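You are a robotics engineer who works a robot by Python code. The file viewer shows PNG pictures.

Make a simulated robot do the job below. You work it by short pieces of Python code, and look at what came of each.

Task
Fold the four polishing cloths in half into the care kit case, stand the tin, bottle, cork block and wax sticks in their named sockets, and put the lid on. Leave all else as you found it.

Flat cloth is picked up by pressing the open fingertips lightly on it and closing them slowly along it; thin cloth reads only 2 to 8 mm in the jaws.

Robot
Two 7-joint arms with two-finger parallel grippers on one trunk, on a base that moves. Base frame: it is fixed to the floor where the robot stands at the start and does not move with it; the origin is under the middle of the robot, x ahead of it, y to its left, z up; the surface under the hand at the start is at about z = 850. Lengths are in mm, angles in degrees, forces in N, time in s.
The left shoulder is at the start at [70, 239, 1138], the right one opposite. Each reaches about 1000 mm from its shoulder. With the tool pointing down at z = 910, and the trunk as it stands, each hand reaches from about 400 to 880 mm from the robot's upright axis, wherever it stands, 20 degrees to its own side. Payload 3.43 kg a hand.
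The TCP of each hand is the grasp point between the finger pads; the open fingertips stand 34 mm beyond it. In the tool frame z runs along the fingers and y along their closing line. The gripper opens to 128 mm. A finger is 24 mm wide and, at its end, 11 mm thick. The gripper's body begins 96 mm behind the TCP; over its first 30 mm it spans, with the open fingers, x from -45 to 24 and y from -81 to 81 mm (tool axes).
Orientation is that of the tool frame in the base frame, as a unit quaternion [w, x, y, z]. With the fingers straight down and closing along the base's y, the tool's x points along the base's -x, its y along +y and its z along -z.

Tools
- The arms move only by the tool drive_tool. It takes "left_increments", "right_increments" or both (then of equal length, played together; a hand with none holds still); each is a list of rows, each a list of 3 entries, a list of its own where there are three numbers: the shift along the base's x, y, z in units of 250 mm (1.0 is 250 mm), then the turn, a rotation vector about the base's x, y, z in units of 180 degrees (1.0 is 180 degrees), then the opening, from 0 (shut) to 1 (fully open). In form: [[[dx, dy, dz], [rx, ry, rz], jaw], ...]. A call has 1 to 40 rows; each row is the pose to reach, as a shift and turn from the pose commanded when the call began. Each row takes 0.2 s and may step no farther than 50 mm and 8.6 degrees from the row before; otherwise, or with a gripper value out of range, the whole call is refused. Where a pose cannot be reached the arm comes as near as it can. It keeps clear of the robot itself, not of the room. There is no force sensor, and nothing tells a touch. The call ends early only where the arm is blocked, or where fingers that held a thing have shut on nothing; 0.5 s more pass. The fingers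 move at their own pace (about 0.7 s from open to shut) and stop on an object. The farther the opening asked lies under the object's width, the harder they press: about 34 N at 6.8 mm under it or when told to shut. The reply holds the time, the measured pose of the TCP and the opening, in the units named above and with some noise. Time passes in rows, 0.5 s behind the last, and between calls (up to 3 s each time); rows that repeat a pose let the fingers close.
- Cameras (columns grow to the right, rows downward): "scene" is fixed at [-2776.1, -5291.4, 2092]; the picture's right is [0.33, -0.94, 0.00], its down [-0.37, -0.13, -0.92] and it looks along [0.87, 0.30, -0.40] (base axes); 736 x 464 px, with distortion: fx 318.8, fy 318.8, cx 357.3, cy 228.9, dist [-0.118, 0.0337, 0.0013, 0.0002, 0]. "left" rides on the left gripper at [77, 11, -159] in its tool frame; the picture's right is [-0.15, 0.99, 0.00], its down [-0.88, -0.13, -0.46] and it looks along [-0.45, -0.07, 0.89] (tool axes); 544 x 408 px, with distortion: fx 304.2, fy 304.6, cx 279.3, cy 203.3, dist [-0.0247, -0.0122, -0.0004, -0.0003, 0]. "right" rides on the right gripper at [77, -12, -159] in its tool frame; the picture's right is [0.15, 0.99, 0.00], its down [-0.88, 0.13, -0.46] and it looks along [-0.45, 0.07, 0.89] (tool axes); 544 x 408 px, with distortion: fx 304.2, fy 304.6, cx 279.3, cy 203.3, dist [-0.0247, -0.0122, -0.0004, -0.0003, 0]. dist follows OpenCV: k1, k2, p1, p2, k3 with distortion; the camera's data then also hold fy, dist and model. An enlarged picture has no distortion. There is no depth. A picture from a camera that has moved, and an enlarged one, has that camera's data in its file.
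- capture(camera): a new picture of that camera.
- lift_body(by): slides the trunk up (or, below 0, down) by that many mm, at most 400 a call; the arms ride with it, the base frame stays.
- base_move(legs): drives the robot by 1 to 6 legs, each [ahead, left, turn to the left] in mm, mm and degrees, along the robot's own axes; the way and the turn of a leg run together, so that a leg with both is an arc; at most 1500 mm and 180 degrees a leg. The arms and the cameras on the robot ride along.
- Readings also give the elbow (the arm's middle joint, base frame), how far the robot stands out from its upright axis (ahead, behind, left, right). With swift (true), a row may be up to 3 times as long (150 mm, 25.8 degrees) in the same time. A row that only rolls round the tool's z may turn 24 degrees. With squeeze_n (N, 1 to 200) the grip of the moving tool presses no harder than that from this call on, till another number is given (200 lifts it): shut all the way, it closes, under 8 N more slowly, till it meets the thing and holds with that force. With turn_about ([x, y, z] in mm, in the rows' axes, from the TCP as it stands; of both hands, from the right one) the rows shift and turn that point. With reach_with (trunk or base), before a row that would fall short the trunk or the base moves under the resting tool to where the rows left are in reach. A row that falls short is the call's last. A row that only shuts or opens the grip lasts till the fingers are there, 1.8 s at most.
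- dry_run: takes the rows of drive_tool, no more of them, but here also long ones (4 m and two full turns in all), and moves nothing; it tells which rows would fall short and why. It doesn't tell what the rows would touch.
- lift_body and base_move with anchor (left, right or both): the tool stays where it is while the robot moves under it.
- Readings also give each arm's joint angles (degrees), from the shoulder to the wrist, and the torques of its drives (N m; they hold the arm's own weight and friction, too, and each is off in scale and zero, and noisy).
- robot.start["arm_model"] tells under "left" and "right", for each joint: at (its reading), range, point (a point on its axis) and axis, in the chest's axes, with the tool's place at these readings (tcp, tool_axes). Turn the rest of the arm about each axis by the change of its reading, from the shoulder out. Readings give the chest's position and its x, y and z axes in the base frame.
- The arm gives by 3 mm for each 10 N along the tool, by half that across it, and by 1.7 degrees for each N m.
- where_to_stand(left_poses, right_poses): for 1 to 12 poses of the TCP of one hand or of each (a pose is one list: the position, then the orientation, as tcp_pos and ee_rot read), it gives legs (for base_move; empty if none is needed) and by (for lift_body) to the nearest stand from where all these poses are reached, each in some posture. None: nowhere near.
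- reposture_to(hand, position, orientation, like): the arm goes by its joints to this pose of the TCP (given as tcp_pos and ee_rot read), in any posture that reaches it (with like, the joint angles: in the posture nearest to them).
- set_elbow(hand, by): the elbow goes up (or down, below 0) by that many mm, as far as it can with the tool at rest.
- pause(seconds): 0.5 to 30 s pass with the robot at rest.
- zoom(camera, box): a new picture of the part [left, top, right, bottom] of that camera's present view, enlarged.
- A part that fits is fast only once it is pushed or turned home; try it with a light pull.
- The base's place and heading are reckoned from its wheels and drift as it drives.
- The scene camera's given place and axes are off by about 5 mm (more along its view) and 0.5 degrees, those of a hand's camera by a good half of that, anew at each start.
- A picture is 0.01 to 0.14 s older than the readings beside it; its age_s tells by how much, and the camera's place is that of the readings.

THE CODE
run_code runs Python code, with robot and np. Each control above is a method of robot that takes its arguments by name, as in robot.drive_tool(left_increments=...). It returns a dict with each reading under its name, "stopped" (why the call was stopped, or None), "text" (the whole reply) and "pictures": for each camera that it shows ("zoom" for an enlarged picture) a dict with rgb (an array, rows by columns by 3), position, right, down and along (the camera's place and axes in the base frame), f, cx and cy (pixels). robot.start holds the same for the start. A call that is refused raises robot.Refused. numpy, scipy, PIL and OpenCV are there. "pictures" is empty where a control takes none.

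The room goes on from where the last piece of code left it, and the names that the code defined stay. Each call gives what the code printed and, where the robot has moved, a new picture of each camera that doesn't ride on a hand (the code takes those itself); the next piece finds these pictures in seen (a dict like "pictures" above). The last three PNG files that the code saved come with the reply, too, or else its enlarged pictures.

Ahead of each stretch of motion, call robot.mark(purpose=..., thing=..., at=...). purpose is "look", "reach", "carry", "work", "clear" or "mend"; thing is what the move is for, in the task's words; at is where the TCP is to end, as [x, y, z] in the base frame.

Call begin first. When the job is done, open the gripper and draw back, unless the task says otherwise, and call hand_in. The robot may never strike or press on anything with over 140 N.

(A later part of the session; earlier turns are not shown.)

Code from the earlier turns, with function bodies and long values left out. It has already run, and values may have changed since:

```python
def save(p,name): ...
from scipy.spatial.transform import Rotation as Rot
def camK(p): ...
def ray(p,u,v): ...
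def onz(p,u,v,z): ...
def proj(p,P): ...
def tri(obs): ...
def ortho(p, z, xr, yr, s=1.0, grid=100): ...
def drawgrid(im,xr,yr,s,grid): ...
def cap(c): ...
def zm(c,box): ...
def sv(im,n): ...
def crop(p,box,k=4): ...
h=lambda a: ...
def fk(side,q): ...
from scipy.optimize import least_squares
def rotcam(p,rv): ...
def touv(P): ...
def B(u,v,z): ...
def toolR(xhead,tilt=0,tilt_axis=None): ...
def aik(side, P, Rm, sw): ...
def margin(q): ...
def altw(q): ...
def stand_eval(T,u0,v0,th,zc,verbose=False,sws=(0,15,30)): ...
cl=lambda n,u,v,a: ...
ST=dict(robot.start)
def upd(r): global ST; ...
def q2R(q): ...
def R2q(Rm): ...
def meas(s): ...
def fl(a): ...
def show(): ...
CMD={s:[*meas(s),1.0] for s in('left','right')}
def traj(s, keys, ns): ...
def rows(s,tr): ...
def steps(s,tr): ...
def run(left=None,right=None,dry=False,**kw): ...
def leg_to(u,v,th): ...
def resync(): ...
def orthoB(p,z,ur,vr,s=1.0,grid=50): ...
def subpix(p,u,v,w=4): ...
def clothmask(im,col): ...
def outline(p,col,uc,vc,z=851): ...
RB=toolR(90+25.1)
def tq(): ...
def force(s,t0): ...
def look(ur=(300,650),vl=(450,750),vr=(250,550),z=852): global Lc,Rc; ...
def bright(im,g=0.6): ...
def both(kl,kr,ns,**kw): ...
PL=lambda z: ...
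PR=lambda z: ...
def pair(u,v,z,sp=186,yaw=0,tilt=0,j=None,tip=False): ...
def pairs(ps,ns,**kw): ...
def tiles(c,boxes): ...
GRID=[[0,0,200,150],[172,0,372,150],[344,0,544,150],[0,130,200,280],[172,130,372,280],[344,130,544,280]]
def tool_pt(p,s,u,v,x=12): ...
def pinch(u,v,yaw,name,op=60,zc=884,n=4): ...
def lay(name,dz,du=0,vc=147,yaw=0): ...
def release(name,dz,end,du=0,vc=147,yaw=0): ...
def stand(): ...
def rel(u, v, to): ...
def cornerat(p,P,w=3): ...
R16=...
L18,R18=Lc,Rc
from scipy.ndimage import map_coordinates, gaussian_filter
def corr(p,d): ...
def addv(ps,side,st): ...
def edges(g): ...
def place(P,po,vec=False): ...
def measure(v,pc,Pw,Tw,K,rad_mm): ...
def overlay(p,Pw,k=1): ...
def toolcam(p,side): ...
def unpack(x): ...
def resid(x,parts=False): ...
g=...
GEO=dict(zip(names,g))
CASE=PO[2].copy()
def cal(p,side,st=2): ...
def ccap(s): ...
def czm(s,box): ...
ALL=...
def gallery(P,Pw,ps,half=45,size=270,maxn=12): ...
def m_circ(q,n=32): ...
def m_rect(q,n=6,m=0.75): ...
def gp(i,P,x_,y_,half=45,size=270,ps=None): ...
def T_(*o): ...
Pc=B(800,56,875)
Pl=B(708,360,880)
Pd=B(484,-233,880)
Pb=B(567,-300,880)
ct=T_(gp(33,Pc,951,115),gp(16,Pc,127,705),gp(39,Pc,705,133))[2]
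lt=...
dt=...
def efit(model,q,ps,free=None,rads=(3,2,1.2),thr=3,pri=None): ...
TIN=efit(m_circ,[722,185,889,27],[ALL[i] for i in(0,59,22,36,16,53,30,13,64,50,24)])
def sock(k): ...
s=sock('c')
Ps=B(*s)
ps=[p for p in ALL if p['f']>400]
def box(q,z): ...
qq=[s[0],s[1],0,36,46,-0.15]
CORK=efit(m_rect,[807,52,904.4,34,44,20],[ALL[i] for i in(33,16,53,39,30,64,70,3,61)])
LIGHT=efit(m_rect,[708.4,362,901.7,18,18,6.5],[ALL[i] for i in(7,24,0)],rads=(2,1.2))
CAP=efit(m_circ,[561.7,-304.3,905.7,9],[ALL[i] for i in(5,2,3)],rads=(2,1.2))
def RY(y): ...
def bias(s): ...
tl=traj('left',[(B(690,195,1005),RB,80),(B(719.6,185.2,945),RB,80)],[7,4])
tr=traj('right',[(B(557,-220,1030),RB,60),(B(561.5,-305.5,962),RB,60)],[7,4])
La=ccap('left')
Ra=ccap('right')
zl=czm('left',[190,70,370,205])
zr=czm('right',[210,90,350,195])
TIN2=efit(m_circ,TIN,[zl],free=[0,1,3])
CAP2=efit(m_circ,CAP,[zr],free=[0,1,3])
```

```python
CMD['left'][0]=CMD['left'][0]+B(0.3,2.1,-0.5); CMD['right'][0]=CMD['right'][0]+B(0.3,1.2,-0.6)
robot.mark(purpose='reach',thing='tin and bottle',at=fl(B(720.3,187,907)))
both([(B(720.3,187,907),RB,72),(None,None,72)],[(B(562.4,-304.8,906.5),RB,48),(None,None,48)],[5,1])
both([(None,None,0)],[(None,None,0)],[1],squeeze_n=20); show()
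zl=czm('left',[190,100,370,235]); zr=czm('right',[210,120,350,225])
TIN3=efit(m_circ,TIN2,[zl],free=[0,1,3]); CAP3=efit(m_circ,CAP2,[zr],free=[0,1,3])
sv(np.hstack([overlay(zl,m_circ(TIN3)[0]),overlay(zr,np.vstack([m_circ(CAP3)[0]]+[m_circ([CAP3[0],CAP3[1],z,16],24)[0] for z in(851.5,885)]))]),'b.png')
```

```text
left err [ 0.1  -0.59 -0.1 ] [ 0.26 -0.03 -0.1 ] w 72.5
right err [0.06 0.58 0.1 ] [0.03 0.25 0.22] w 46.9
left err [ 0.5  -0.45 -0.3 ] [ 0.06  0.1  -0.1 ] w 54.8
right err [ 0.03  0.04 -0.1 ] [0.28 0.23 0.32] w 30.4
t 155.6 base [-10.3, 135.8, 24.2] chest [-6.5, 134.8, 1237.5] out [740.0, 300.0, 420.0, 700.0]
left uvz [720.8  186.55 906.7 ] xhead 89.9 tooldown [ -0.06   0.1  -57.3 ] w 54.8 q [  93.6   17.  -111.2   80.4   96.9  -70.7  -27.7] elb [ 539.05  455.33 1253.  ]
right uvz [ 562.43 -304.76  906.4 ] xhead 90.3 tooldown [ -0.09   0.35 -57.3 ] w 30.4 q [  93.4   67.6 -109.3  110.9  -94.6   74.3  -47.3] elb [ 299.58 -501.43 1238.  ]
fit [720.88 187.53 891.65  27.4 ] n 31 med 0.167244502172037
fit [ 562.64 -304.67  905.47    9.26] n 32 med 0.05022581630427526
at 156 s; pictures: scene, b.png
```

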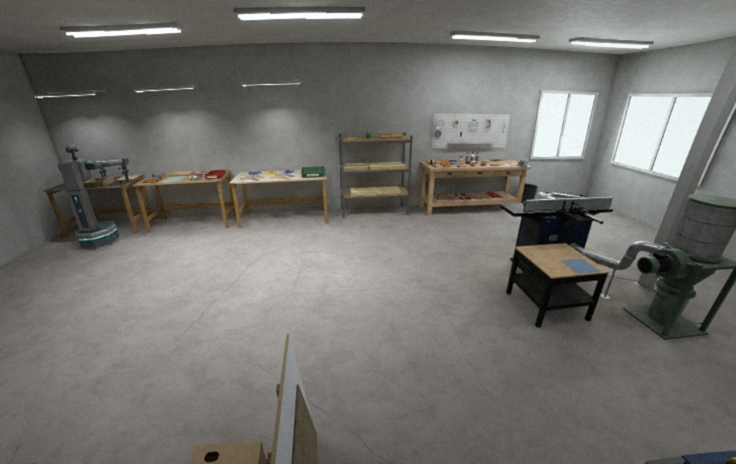

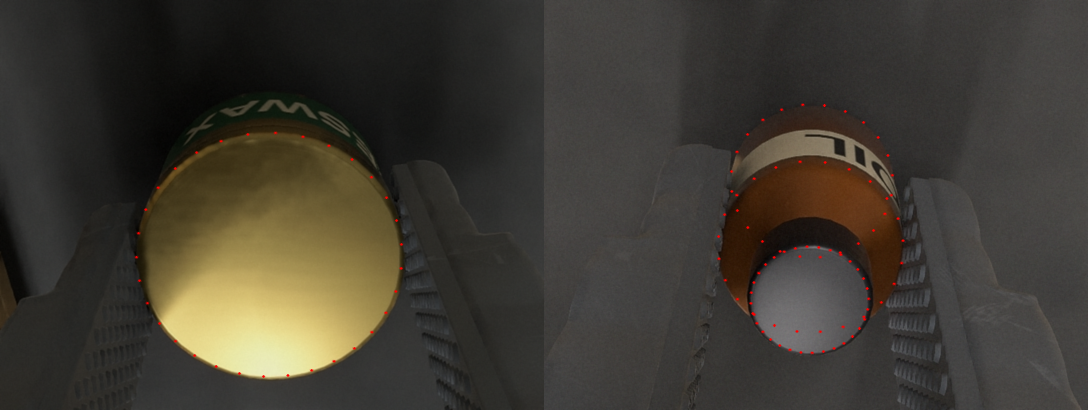

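```python
sw=sock('w'); so_=sock('o')
robot.mark(purpose='carry',thing='tin',at=fl(B(sw[0],sw[1]-0.7,915)))
tl=traj('left',[(B(716,188,985),RB,0),(B(620,212,1012),RB,0),(B(440,246,1003),RB,0),(B(sw[0],sw[1]-0.7,970),RB,0),(B(sw[0],sw[1]-0.7,939),RB,0)],[4,4,6,3,3])
tr=traj('right',[(B(560,-300,975),RB,0),(B(520,-220,1008),RB,0),(B(450,-30,1008),RB,0)],[4,5,11])
run(tl,tr,dry=True); run(tl,tr); show()
def fit_case(ps,rads=(2.5,1.5),keep=None):
    Pm,Tm,Km=edges(g)
    if keep is not None: k=np.isin(Km,keep); Pm,Tm,Km=Pm[k],Tm[k],Km[k]
    q=CASE.copy(); vs=[dict(p=p) for p in ps]
    for rad in rads:
        M=[measure(v,v['p'],place(Pm,q),place(Tm,q,True),Km,rad) for v in vs]
        rs=lambda y:np.concatenate([((proj(p,place(Pm,y)[m[:,0].astype(int)])-m[:,1:3])*m[:,3:5]).sum(1)*m[:,5] for p,m in zip(ps,M) if len(m)])
        so=least_squares(rs,q,loss='cauchy',f_scale=0.3); q=so.x
    print('case',q,'n',len(so.fun),'med',np.median(abs(so.fun))); return q
def sock(k,q=None): return touv(place(np.array([GEO[k+'a'],GEO[k+'b'],GEO['zs']]),CASE if q is None else q))
ts=[cal(p,'left') for p in tiles('left',GRID)]; q=fit_case(ts); print('socket',sock('w',q))
zl=czm('left',[190,100,370,235]); P,_=meas('left'); P=touv(P)
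T4=efit(m_circ,[P[0],P[1]+0.7,P[2]-15.1,27.4],[zl],free=[0,1,3])
sv(np.hstack([cap('left')['rgb'],cap('right')['rgb']]),'a.png')
sv(overlay(zl,np.vstack([m_circ(T4)[0],m_circ([T4[0],T4[1],T4[2]-40,27.8])[0],m_circ([*sock('w',q),29])[0]]),2),'b.png')
```

```text
{'left': (20, (np.float64(36.6), 0)), 'right': (20, (np.float64(23.4), np.float64(0.0)))}
every row is in reach
left err [0.14 0.13 0.4 ] [ 0.06  0.1  -0.1 ] w 54.8
right err [0.4  0.45 0.8 ] [0.03 0.25 0.32] w 30.4
t 160.5 base [-10.3, 135.8, 24.2] chest [-7.5, 136.1, 1237.5] out [520.0, 300.0, 510.0, 560.0]
left uvz [415.3  249.38 939.4 ] xhead 89.9 tooldown [ -0.06   0.1  -57.3 ] w 54.8 q [ 100.5   30.7 -115.5  142.6   79.2  -70.9   22.4] elb [ 502.1   553.25 1294.  ]
right uvz [ 450.4   -29.55 1008.8 ] xhead 90.3 tooldown [ -0.22   0.13 -57.3 ] w 30.4 q [ 101.5   39.1 -101.9  138.3  -87.4   80.1    7. ] elb [ 456.67 -364.1  1302.  ]
case [501.07 146.63  -0.11] n 99 med 0.06847432257763554
socket [415.32 249.78 876.57]
fit [415.78 249.51 924.3   27.18] n 32 med 0.28416667027140485
at 161 s; pictures: scene, a.png, b.png
```

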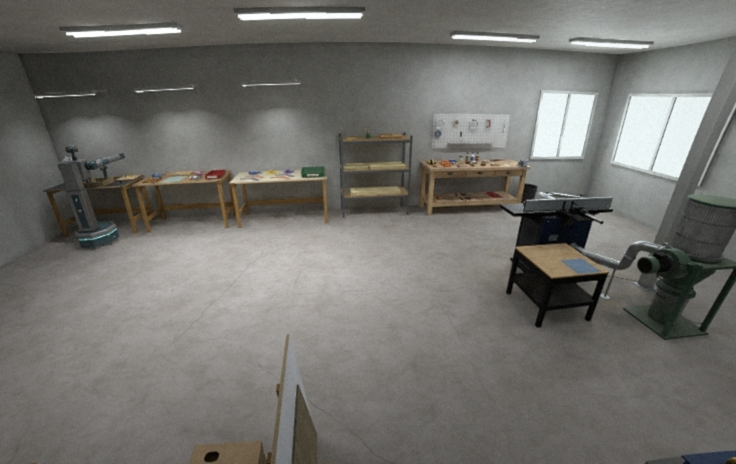

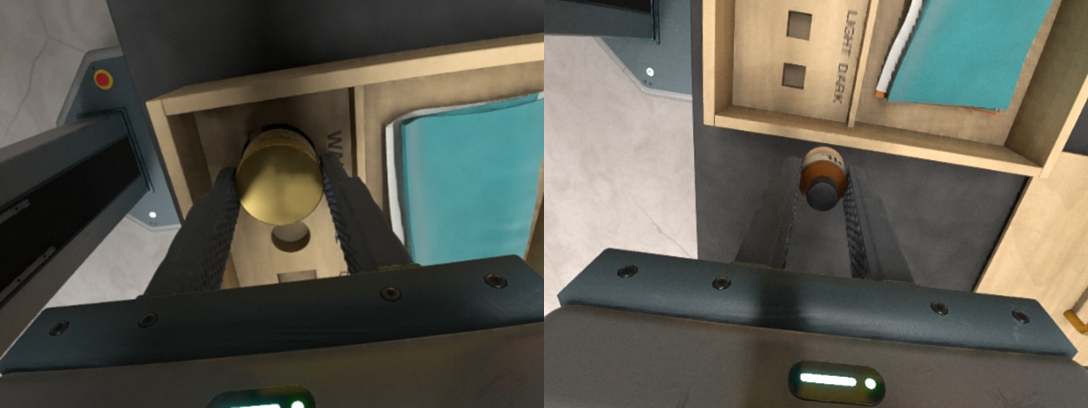

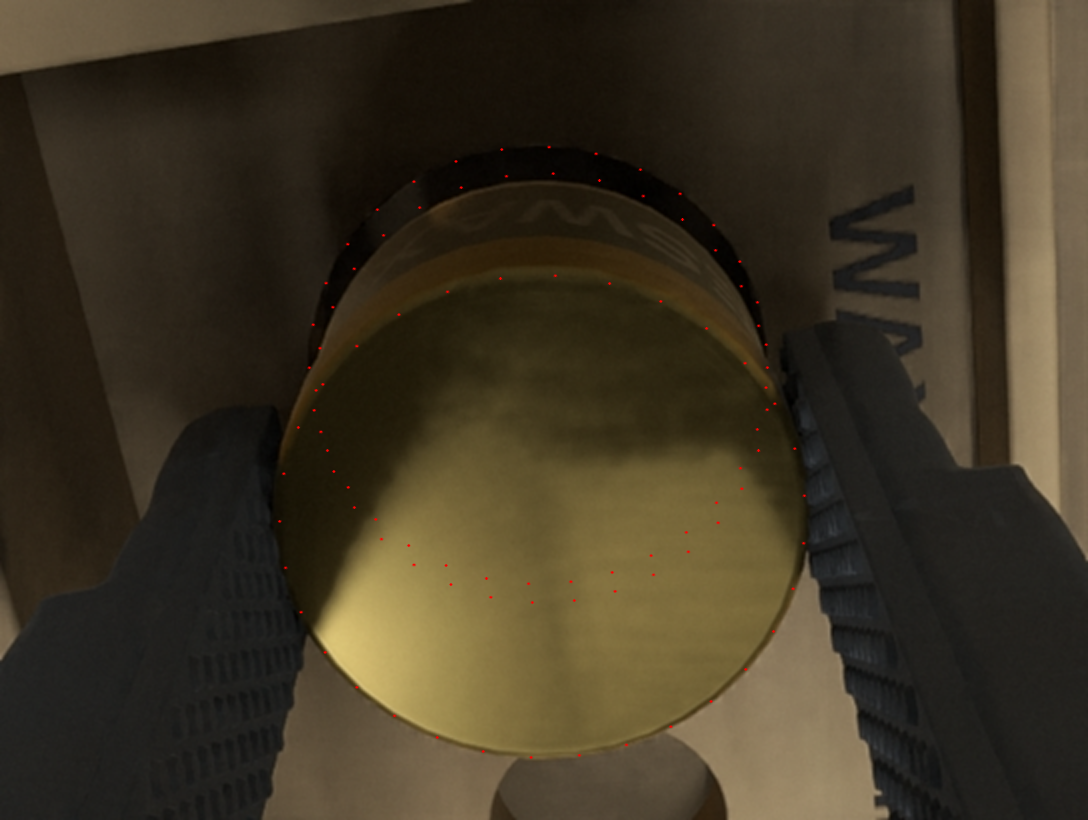

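```python
def one(s,keys,ns,**kw): return run(**{s:traj(s,keys,ns)},**kw)
def insert(s,u,v,zmouth,zseat,Rm=None):
    t0=tq(); one(s,[(B(u,v,zmouth-5),Rm,0)],[3]); e=bias(s); print('F',force(s,t0))
    if e[2]>1.8: print('caught'); return False
    one(s,[(B(u,v,zseat-0.8),Rm,0)],[3]); print('F',force(s,t0),'z',meas(s)[0][2]); return bias(s)[2]<2.5
c=touv(CMD['left'][0]); ok=insert('left',c[0]-0.2,c[1],931.8,914.7); print(ok); show()
zl=czm('left',[190,100,370,235]); sv(overlay(zl,m_circ([*sock('w',q),29])[0],2),'b.png')
```

```text
left err [ 0.36 -0.76  0.2 ] [ 0.06  0.1  -0.19] w 54.8
F [0.76 0.57 1.61]
left err [ 0.37 -0.99  1.7 ] [ 0.1  -0.06 -0.1 ] w 54.8
F [ 3.19 -2.14  3.79] z 915.6
True
t 163.0 base [-10.3, 135.8, 24.2] chest [-7.5, 135.8, 1237.6] out [530.0, 300.0, 510.0, 560.0]
left uvz [415.33 248.26 915.6 ] xhead 89.9 tooldown [  0.1    0.06 -57.3 ] w 54.8 q [  97.4   30.2 -117.1  141.6   75.   -70.8   23.1] elb [ 505.3   550.65 1273.  ]
right uvz [ 450.54  -29.95 1007.9 ] xhead 90.3 tooldown [ -0.22   0.13 -57.3 ] w 30.4 q [ 101.4   39.1 -101.9  138.3  -87.6   80.1    7. ] elb [ 456.67 -364.1  1301.  ]
at 163 s; pictures: scene, b.png
```

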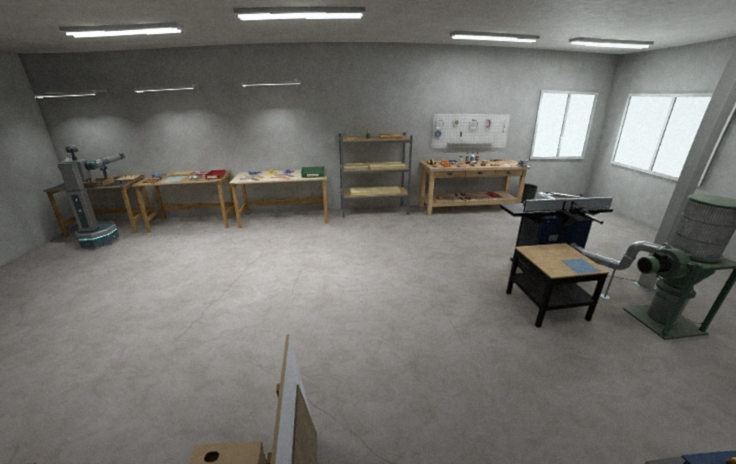

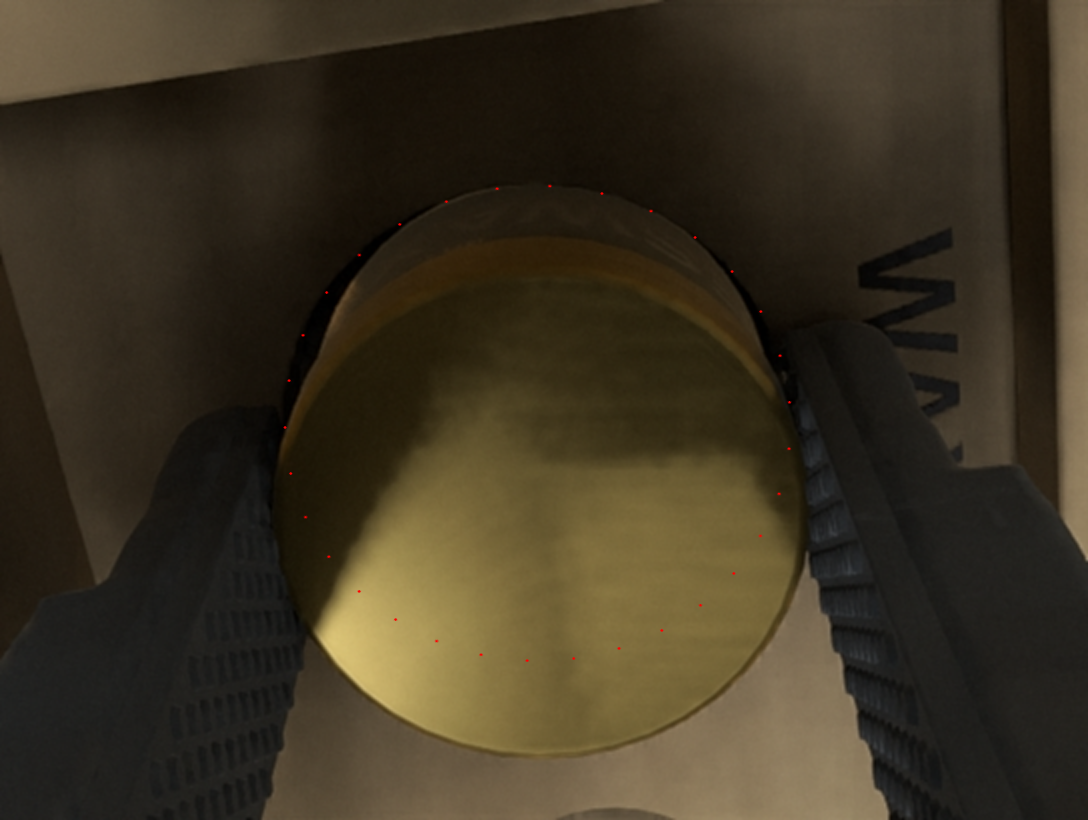

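```python
c=touv(CMD['left'][0]); so_=sock('o')
robot.mark(purpose='clear',thing='tin',at=fl(B(c[0],c[1],985)))
one('left',[(B(c[0],c[1],915.5),RB,65),(None,None,65)],[1,1])
robot.mark(purpose='carry',thing='bottle',at=fl(B(so_[0],so_[1],915)))
tl=traj('left',[(B(c[0]+1,c[1],975),RB,65),(B(520,310,1020),RY(2),55),(B(690,358,1000),RY(5),45),(B(708.4,362,962),RY(5.2),42),(None,None,42)],[4,4,6,3,3])
tr=traj('right',[(B(445,-15,1008),RB,0),(B(420,160,1003),RB,0),(B(so_[0]-0.2,so_[1]-0.2,972),RB,0),(B(so_[0]-0.2,so_[1]-0.2,939),RB,0)],[6,8,3,3])
d=run(tl,tr,dry=True)
if 'every row' in d['text']:
    run(tl,tr); show()
    ts=[cal(p,'right') for p in tiles('right',GRID)]; q=fit_case(ts); print('socket',sock('o',q))
    zr=czm('right',[210,110,350,215]); P=touv(meas('right')[0])
    C4=efit(m_circ,[P[0]+.2,P[1]+0.1,P[2]-0.9,9.3],[zr],free=[0,1,3])
    sv(np.hstack([cap('left')['rgb'],cap('right')['rgb']]),'a.png')
    sv(overlay(zr,np.vstack([m_circ(C4)[0],m_circ([C4[0],C4[1],C4[2]-53.5,16])[0],m_circ([*sock('o',q),17])[0]]),2),'b.png')
```

```text
left err [ 0.45 -0.81 -0.8 ] [ 0.06  0.1  -0.1 ] w 64.8
{'left': (20, (np.float64(41.1), np.float64(0.7))), 'right': (20, (np.float64(29.4), np.float64(0.0)))}
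every row is in reach
left err [ 0.27 -0.26 -0.2 ] [-0.21 -0.14  0.21] w 41.9
right err [-0.18  0.42 -0.3 ] [0.03 0.25 0.32] w 30.4
t 168.7 base [-10.3, 135.8, 24.2] chest [-7.5, 137.8, 1236.8] out [730.0, 300.0, 560.0, 320.0]
left uvz [708.67 361.74 961.8 ] xhead 95.4 tooldown [  0.04  -0.25 -57.3 ] w 41.9 q [ 101.3   37.2 -113.8   91.4   98.8  -72.8  -32.8] elb [ 477.76  595.58 1295.  ]
right uvz [414.56 182.25 938.7 ] xhead 90.3 tooldown [ -0.22   0.13 -57.3 ] w 30.4 q [  93.9    4.3 -104.1  124.4  -94.8   76.3   29.1] elb [ 542.15 -120.34 1258.  ]
case [500.65 146.61  -0.1 ] n 112 med 0.09408409716510166
socket [414.7  181.83 876.57]
fit [414.87 181.99 937.8    9.54] n 32 med 0.09933576196333167
at 169 s; pictures: scene, a.png, b.png
```

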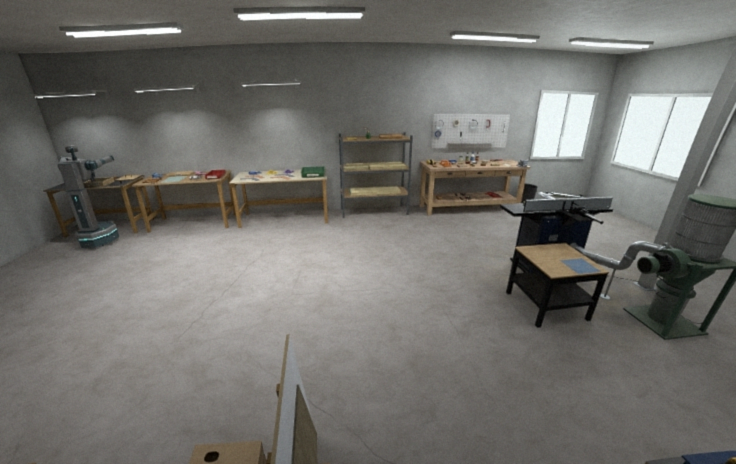

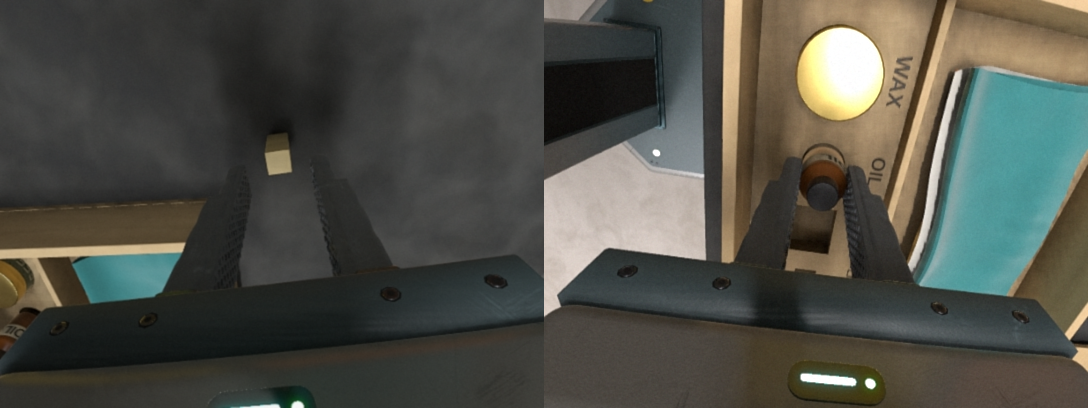

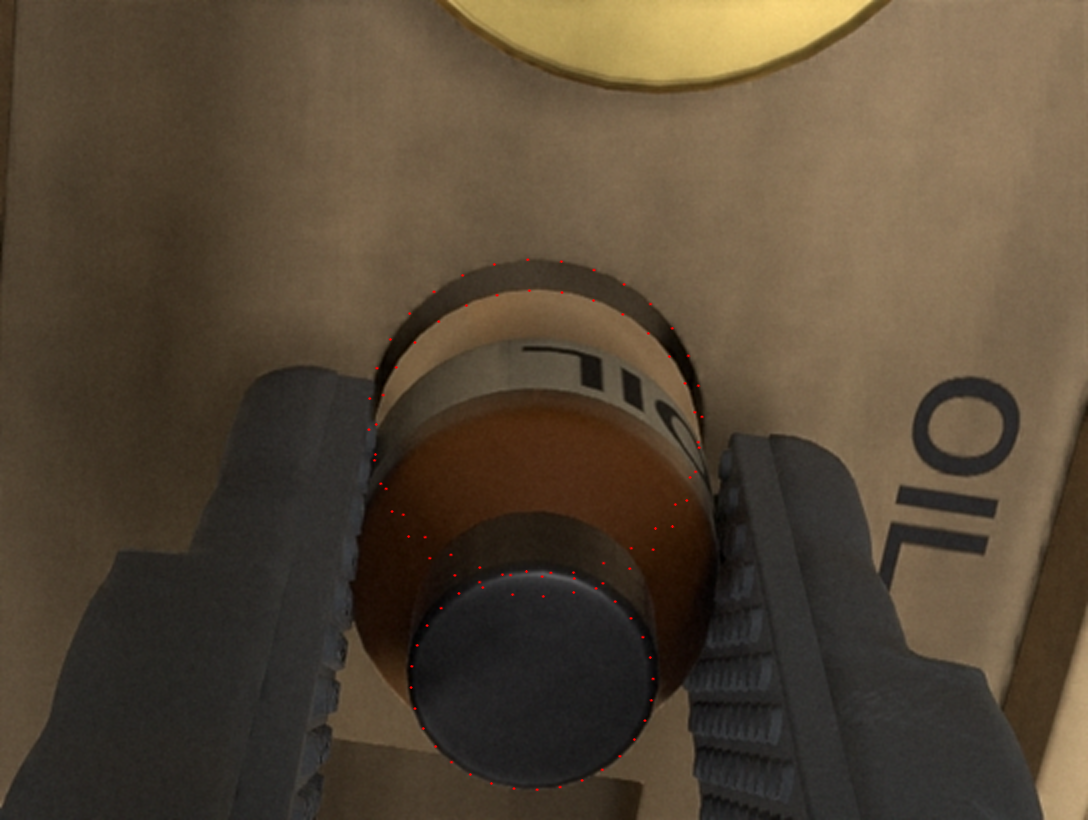

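```python
c=touv(CMD['right'][0]); ok=insert('right',c[0]-0.1,c[1]-0.1,931.5,915.0); print(ok)
zr=czm('right',[210,110,350,215]); zl=czm('left',[230,110,330,185])
LIGHT2=efit(m_rect,LIGHT,[zl],free=[0,1,3,4,5],rads=(2,1.2))
sv(np.hstack([overlay(zl,m_rect(LIGHT2)[0]),zr['rgb']]),'b.png')
```

```text
right err [-0.26  0.61  0.1 ] [0.03 0.25 0.32] w 30.4
F [ 0.48 -0.66  0.85]
right err [-0.35  0.65  1.2 ] [0.03 0.25 0.22] w 30.4
F [ 0.65 -0.84  3.17] z 915.4
True
fit [708.38 362.13 901.48  18.3   17.74   4.47] n 24 med 0.044806985743280084
at 171 s; pictures: scene, b.png
```

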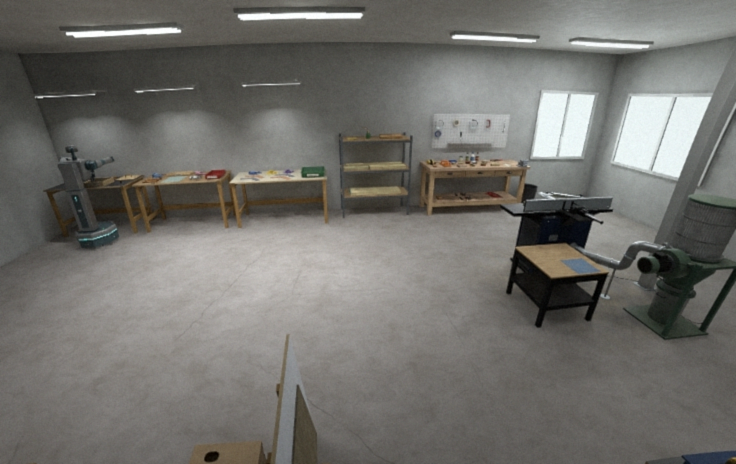

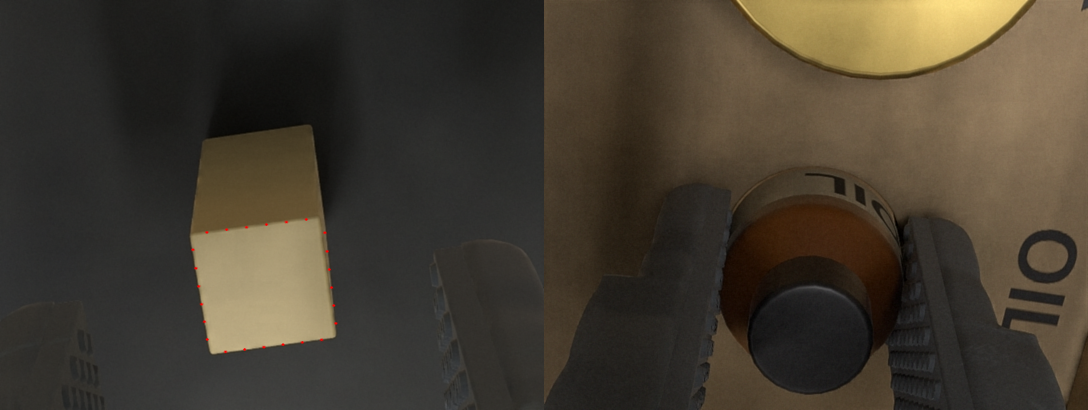

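```python
c=touv(CMD['right'][0])
robot.mark(purpose='clear',thing='bottle',at=fl(B(c[0],c[1],985)))
one('right',[(B(c[0],c[1],915.3),RB,44),(None,None,44)],[1,1])
robot.mark(purpose='reach',thing='cork block',at=fl(B(806.4,52,910)))
k=[(B(c[0]+1,c[1],975),RB,44),(B(540,140,1015),RY(6),52),(B(780,60,1000),RY(18),58),(B(806.2,52,965),RY(19.7),58)]; ns=[4,4,7,3]
d=one('right',k,ns,dry=True)
if 'every row' in d['text']:
    one('right',k,ns); show()
    zr=czm('right',[210,90,350,195]); CORK2=efit(m_rect,CORK,[zr],free=[0,1,3,4,5],rads=(2,1.2))
    Rk=ccap('right'); Tk=[cal(p,'right') for p in tiles('right',GRID)]
    sv(np.hstack([Rk['rgb'],overlay(zr,m_rect(CORK2)[0])[:408]]),'a.png')
```

```text
right err [-0.31  0.74  0.  ] [0.03 0.25 0.32] w 44.5
{'right': (18, (np.float64(44.0), np.float64(2.0)))}
every row is in reach
right err [ 0.25  0.79 -0.4 ] [-0.17  0.19  0.17] w 58.5
t 175.0 base [-10.3, 135.8, 24.2] chest [-6.4, 138.0, 1237.0] out [830.0, 300.0, 560.0, 360.0]
left uvz [708.99 361.48 961.6 ] xhead 95.4 tooldown [  0.04  -0.25 -57.3 ] w 41.9 q [ 101.3   37.2 -113.8   91.5   98.7  -72.7  -32.7] elb [ 477.76  595.58 1294.9 ]
right uvz [806.45  52.79 964.6 ] xhead 109.9 tooldown [ -0.25  -0.07 -57.3 ] w 58.5 q [ 90.9   9.7 -98.6  55.5 -84.5  83.6 -65.1] elb [ 540.03 -160.21 1239.  ]
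fit [802.41  64.32 904.82  36.13 130.58  17.86] n 2 med 9.182862839741884e-08
at 175 s; pictures: scene, a.png
```

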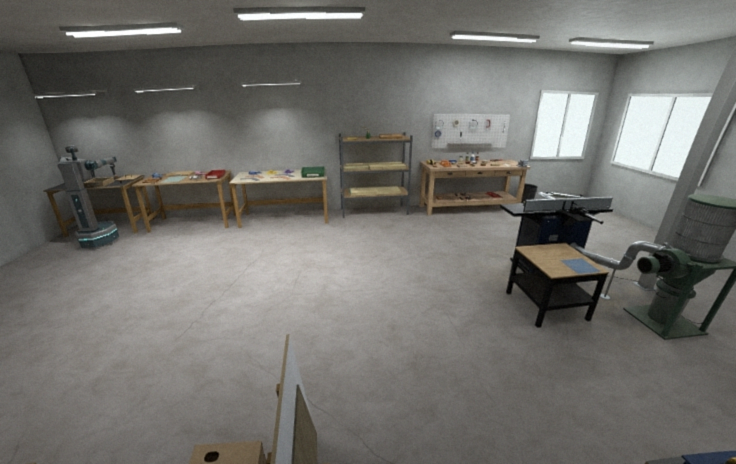

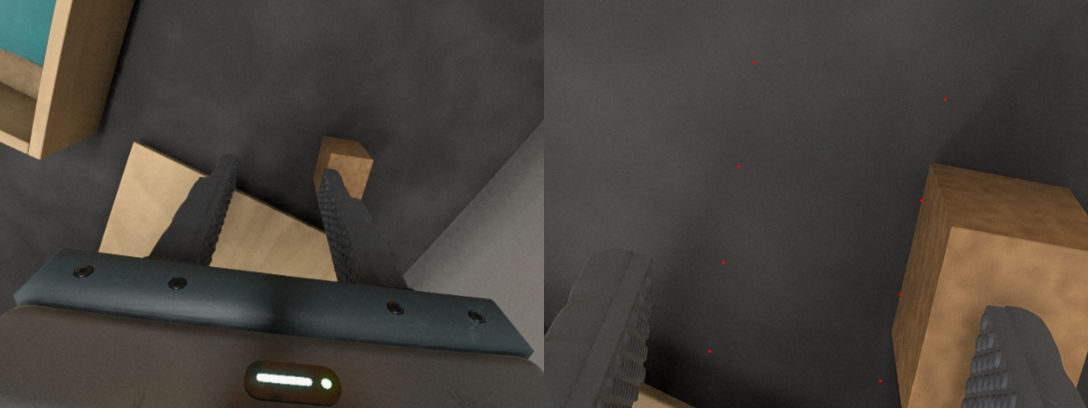

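```python
print('lid corner now',touv(onz(Rk,135,142,861)),'before',touv(onz(cal(R16,'right'),877-544,160,861)))
print('case corner',touv(onz(Rk,41,158,927.4)))
print('cork top corners',[touv(onz(Rk,*a,904.8)) for a in((329,152),(374,160),(361,199))])
print(touv(Rk['position']),touv(Rk['along'])*100,touv(Rk['right'])*100, Rk['age_s'])
Pw=np.vstack([m_rect(CORK)[0],box(CORK,851.5)])
sv(np.hstack([overlay(Rk,Pw),overlay(La,Pw)]),'a.png')
sv(np.hstack([overlay(cal(R16,'right'),Pw),overlay(cal(R18,'right'),Pw)]),'b.png')
sv(zm('scene',[104,160,140,184])['rgb'],'c.png')
```

```text
lid corner now [688.15  -4.87 861.  ] before [688.43  -5.12 861.  ]
case corner [650.79 -16.48 927.4 ]
cork top corners [array([835.52,  79.64, 904.8 ]), array([869.72,  90.93, 904.8 ]), array([880.42,  58.34, 904.8 ])]
[ 769.67  124.96 1130.33] [ 21.03 -40.4  -89.02] [88.05 47.4  -0.71] 0.024
at 175 s; pictures: a.png, b.png, c.png
```

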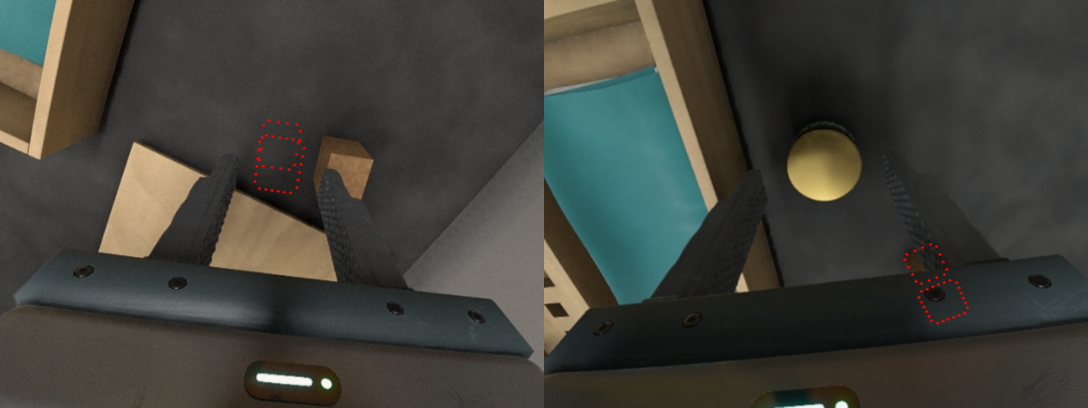

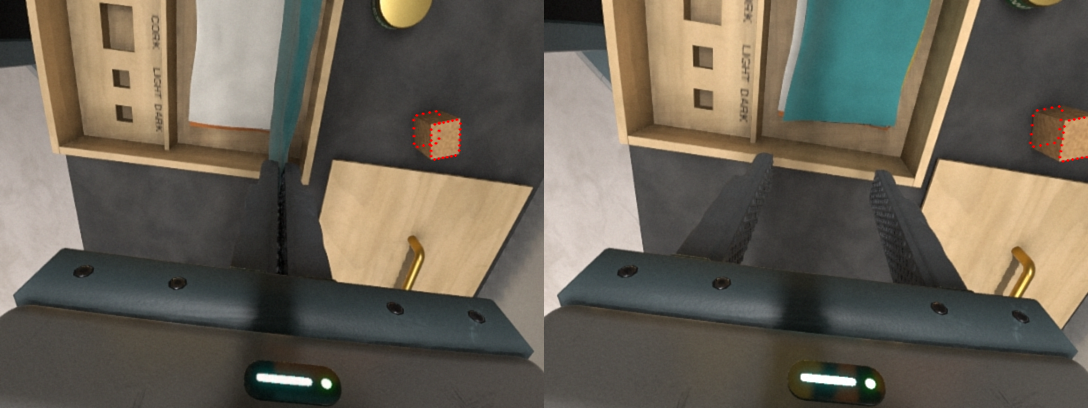

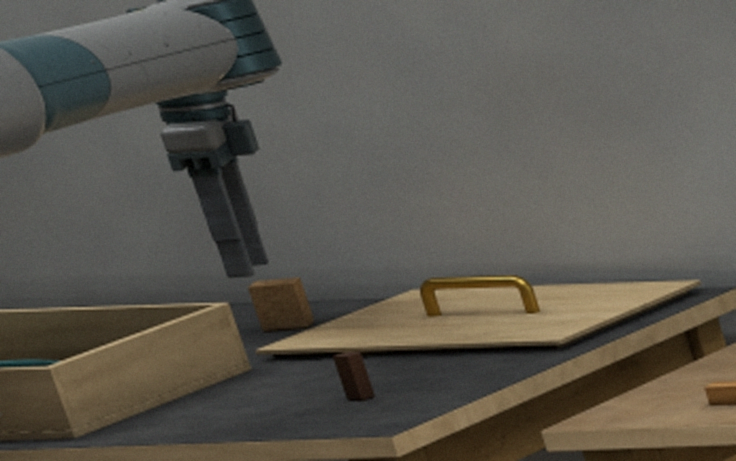

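```python
zr=czm('right',[285,115,405,205])
CORK2=efit(m_rect,[859,64,904.8,34,44,18.5],[zr],free=[0,1,5],rads=(3,2,1.2))
sv(overlay(zr,np.vstack([m_rect(CORK2)[0],box(CORK2,851.5)]),2),'a.png')
k=[(B(CORK2[0],CORK2[1],955),RY(CORK2[5]),58),(B(CORK2[0],CORK2[1],910),RY(CORK2[5]),58)]
d=one('right',k,[3,3],dry=True)
w=robot.where_to_stand(right_poses=[fl(B(CORK2[0],CORK2[1],910))+R2q(RY(CORK2[5]))]); print(w['text'])
```

```text
fit [860.47  64.48 904.8   34.    44.    19.08] n 16 med 0.0626616502879627
{'right': (6, (np.float64(25.2), np.float64(0.3)))}
right hand would fall short: row 5, 6 (row 5: the arm is stretched; short by 20.0 mm and 0.0 degrees; the last pose is in reach with the trunk moved by -50.0 mm; with reach_with the robot looks for a place from which the rows are in reach)
legs: [[150.0, 75.0, 0.0]]
by: 0.0
at 175 s; pictures: scene, a.png
```

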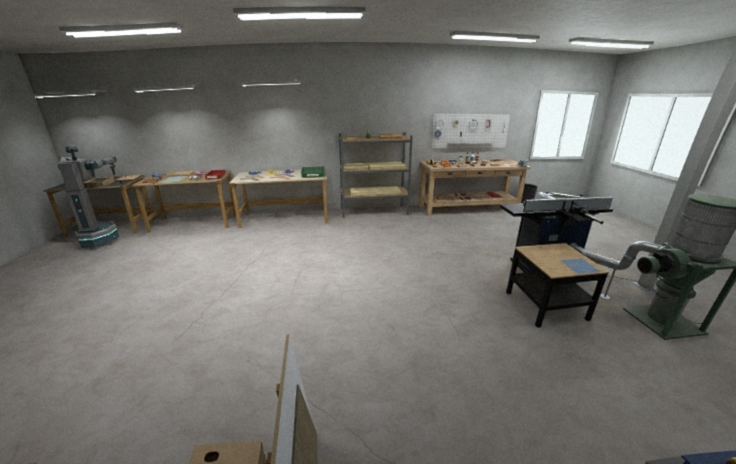

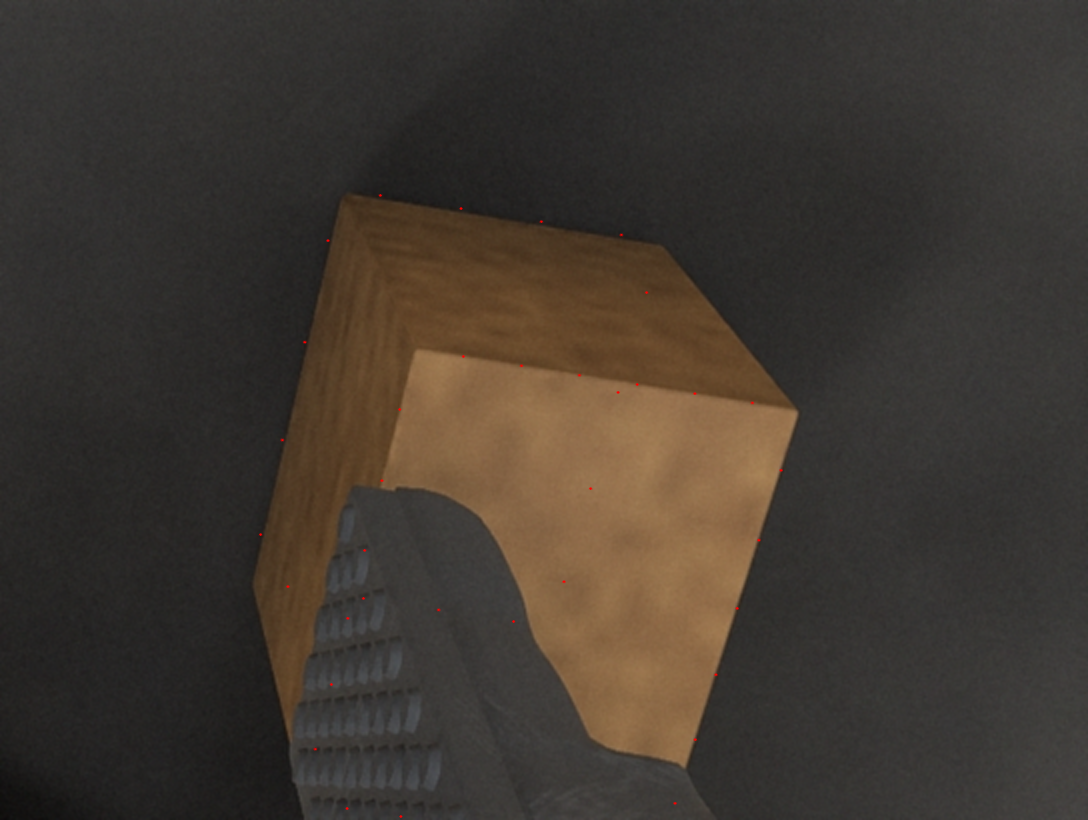

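```python
def base_keep(legs):
    # drive, and carry the commanded poses along with the reckoned base
    x0,y0,h0=ST['robot x, y, heading']; r=upd(robot.base_move(legs=legs)); x1,y1,h1=ST['robot x, y, heading']
    Rm=Rot.from_euler('z',h1-h0,degrees=True).as_matrix()
    for s in('left','right'):
        CMD[s][0]=Rm@(CMD[s][0]-[x0,y0,0])+[x1,y1,0]; CMD[s][1]=Rm@CMD[s][1]; print(s,'bias',bias(s))
F0=stand(); print(F0)
robot.mark(purpose='reach',thing='cork block',at=fl(B(860.5,64.5,910)))
base_keep([leg_to(F0[0]+54,F0[1]+12,F0[2])]); show()
zr=czm('right',[210,90,350,195]); CORK3=efit(m_rect,CORK2,[zr],free=[0,1,5],rads=(4,2,1.2))
sv(overlay(zr,np.vstack([m_rect(CORK3)[0],box(CORK3,851.5)]),2),'a.png')
```

```text
(np.float64(48.27892297900925), np.float64(127.34549695999029), np.float64(-0.9000000000000021))
left bias [ 1.46 -2.73  0.2 ]
right bias [-0.45 -2.09  0.4 ]
t 177.0 base [33.7, 168.7, 24.4] chest [36.4, 171.8, 1237.1] out [830.0, 300.0, 560.0, 360.0]
left uvz [762.83 372.7  962.2 ] xhead 95.3 tooldown [  0.13  -0.19 -57.3 ] w 41.9 q [ 101.3   37.3 -113.8   91.5   98.7  -72.7  -32.7] elb [ 532.03  607.7  1295.  ]
right uvz [859.81  63.68 965.4 ] xhead 109.6 tooldown [ -0.08  -0.08 -57.3 ] w 58.5 q [ 91.    9.7 -98.6  55.6 -84.6  83.5 -65. ] elb [ 592.97 -148.57 1240.  ]
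Traceback (most recent call last):
  File "code62", line 11, in <module>
    zr=czm('right',[210,90,350,195]); CORK3=efit(m_rect,CORK2,[zr],free=[0,1,5],rads=(4,2,1.2))
                                            ~~~~^^^^^^^^^^^^^^^^^^^^^^^^^^^^^^^^^^^^^^^^^^^^^^^
  File "code51", line 32, in efit
    so=least_squares(rs,q[free],loss='cauchy',f_scale=0.4); q[free]=so.x
  File "code51", line 31, in rs
    return np.concatenate([((proj(p,Pw[m[:,0].astype(int)])-m[:,1:3])*m[:,3:5]).sum(1)*m[:,5] for p,m in zip(ps,M) if len(m)])
           ~~~~~~~~~~~~~~^^^^^^^^^^^^^^^^^^^^^^^^^^^^^^^^^^^^^^^^^^^^^^^^^^^^^^^^^^^^^^^^^^^^^^^^^^^^^^^^^^^^^^^^^^^^^^^^^^^^^
ValueError: need at least one array to concatenate
at 177 s; pictures: scene, 375_zoom.png
```

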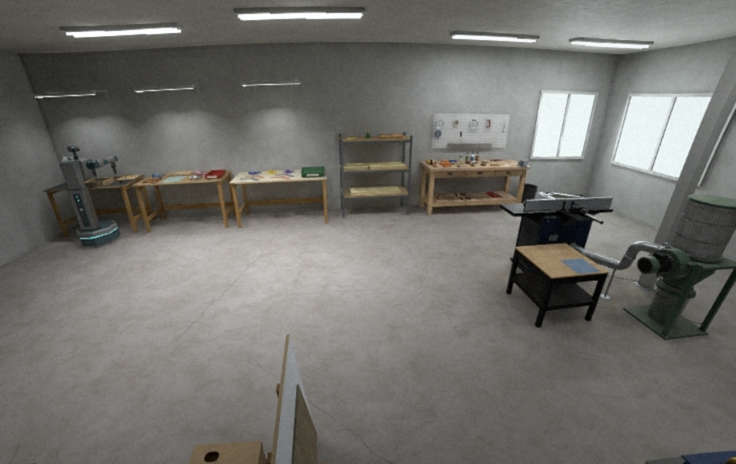

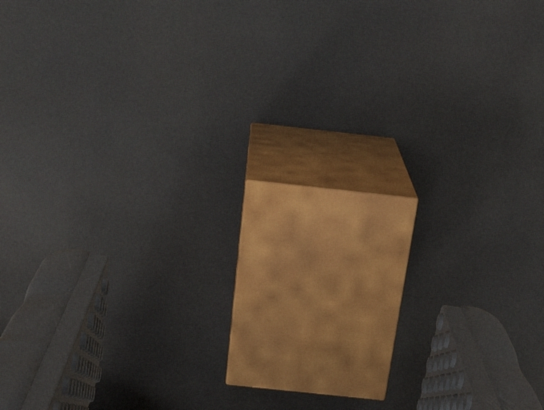

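```python
Rk2=ccap('right'); Lk2=ccap('left')
print([touv(onz(zr,*a,904.8)) for a in((245,180),(417,197),(385,400),(226,384))])
zl=czm('left',[150,90,330,225])
sv(np.hstack([overlay(Lk2,m_rect(LIGHT2)[0]),overlay(Rk2,np.array([B(688.3,-5,861),B(650.8,-18,927.4)]))]),'a.png')
sv(overlay(zl,m_rect(LIGHT2)[0]),'b.png')
print(cornerat(Rk2,B(688.3,-5,861),5))
```

```text
[array([845.74,  80.98, 904.8 ]), array([876.9,  93.9, 904.8]), array([893.78,  53.27, 904.8 ]), array([862.34,  40.59, 904.8 ])]
[687.04  -5.06 861.  ]
at 177 s; pictures: a.png, b.png
```

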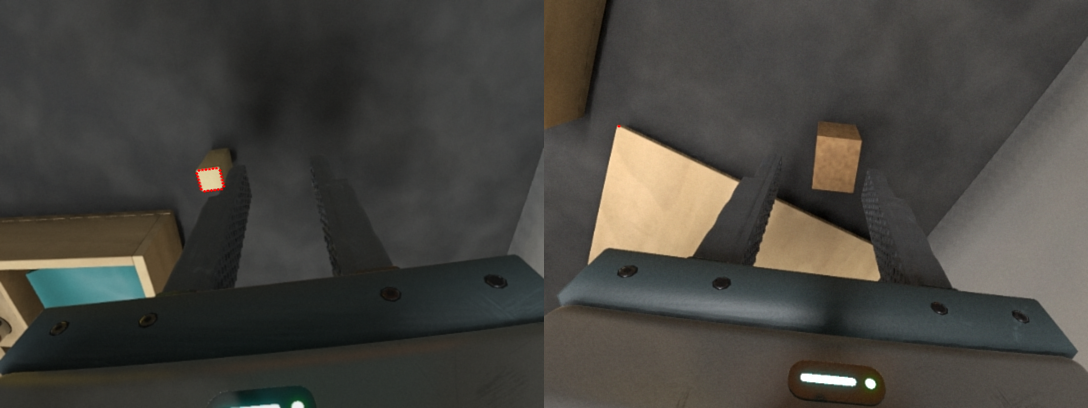

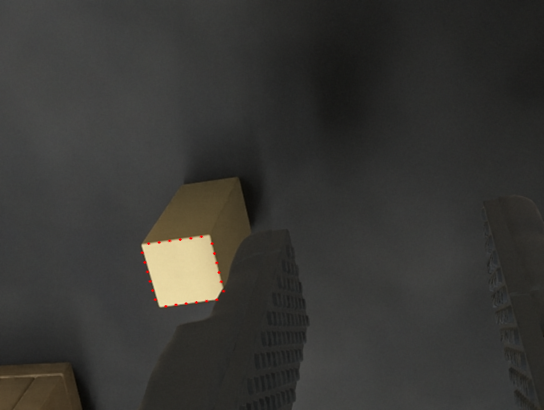

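```python
CORK3=efit(m_rect,[869.7,67.2,904.8,34,44,22.2],[zr],free=[0,1,5],rads=(2,1.2))
r=upd(robot.pause(seconds=0.5))
zr2=czm('right',[210,90,350,195]); CORK4=efit(m_rect,CORK3,[zr2],free=[0,1,5],rads=(3,2,1.2))
sv(overlay(zr2,np.vstack([m_rect(CORK4)[0],box(CORK4,851.5)]),2),'a.png')
for s in('left','right'): print(s,bias(s))
```

```text
fit [869.62  67.14 904.8   34.    44.    21.98] n 24 med 0.04837291663272693
fit [869.48  66.92 904.8   34.    44.    21.95] n 24 med 0.03496083931592782
left [ 1.73 -2.86 -0.2 ]
right [-0.23 -1.86 -0.  ]
at 178 s; pictures: scene, a.png
```

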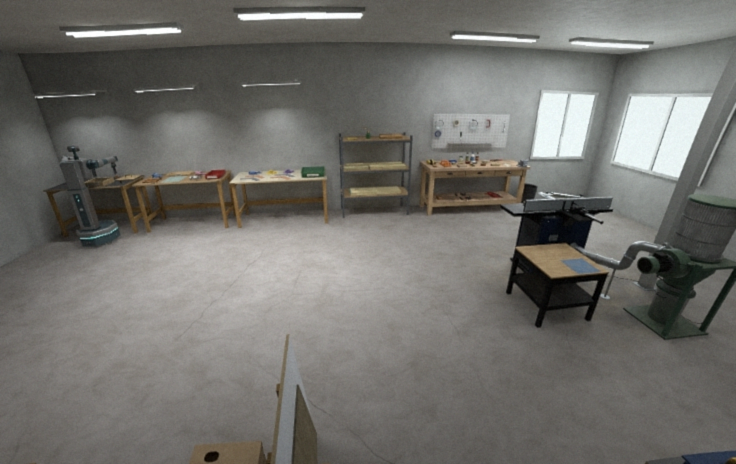

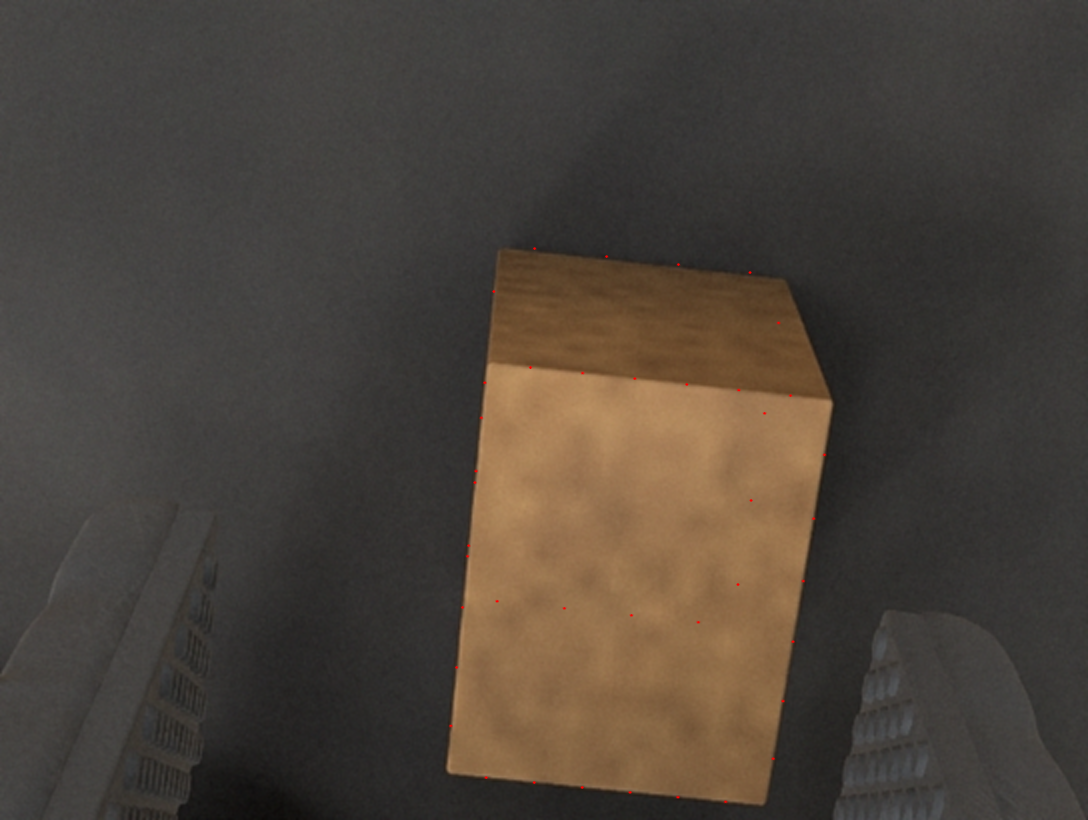

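```python
def absorb():
    for s in('left','right'):
        CMD[s][0]=meas(s)[0].copy(); e=Rot.from_matrix(meas(s)[1]@CMD[s][1].T).as_rotvec(); CMD[s][1]=Rot.from_rotvec([0,0,e[2]]).as_matrix()@CMD[s][1]
absorb()
robot.mark(purpose='reach',thing='cork block',at=fl(B(869.5,67,910)))
k=[(B(869.3,66.8,944),RY(22),58),(B(869.5,67,910),RY(22),52)]
d=one('right',k,[3,4],dry=True)
if 'every row' in d['text']:
    one('right',k,[3,4]); one('right',[(None,None,0)],[1],squeeze_n=15); show()
    zr=czm('right',[210,120,350,225]); CORK5=efit(m_rect,CORK4,[zr],free=[0,1,5],rads=(3,2,1.2))
    CORKoff=(CORK5[:3]-touv(meas('right')[0])); print(CORKoff)
    sv(overlay(zr,np.vstack([m_rect(CORK5)[0],box(CORK5,851.5)]),2),'a.png')
```

```text
{'right': (7, (np.float64(10.4), np.float64(1.1)))}
every row is in reach
right err [ 0.11 -0.07  0.4 ] [-0.4  -0.09 -0.17] w 52.5
right err [ 0.38  0.03 -0.1 ] [-0.32  0.13 -0.06] w 33.3
t 180.7 base [33.7, 168.8, 24.4] chest [37.0, 172.1, 1237.0] out [840.0, 300.0, 560.0, 340.0]
left uvz [763.37 372.67 961.7 ] xhead 95.3 tooldown [  0.04  -0.25 -57.3 ] w 41.9 q [ 101.3   37.2 -113.8   91.5   98.7  -72.7  -32.7] elb [ 532.03  607.7  1295.  ]
right uvz [869.88  67.03 909.9 ] xhead 111.9 tooldown [ -0.25  -0.24 -57.3 ] w 33.3 q [ 86.5   6.9 -99.5  49.1 -86.3  80.3 -70.6] elb [ 594.21 -127.06 1205.  ]
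fit [870.17  67.53 904.8   34.    44.    21.96] n 21 med 0.059039440146598295
[ 0.29  0.5  -5.1 ]
at 181 s; pictures: scene, a.png
```

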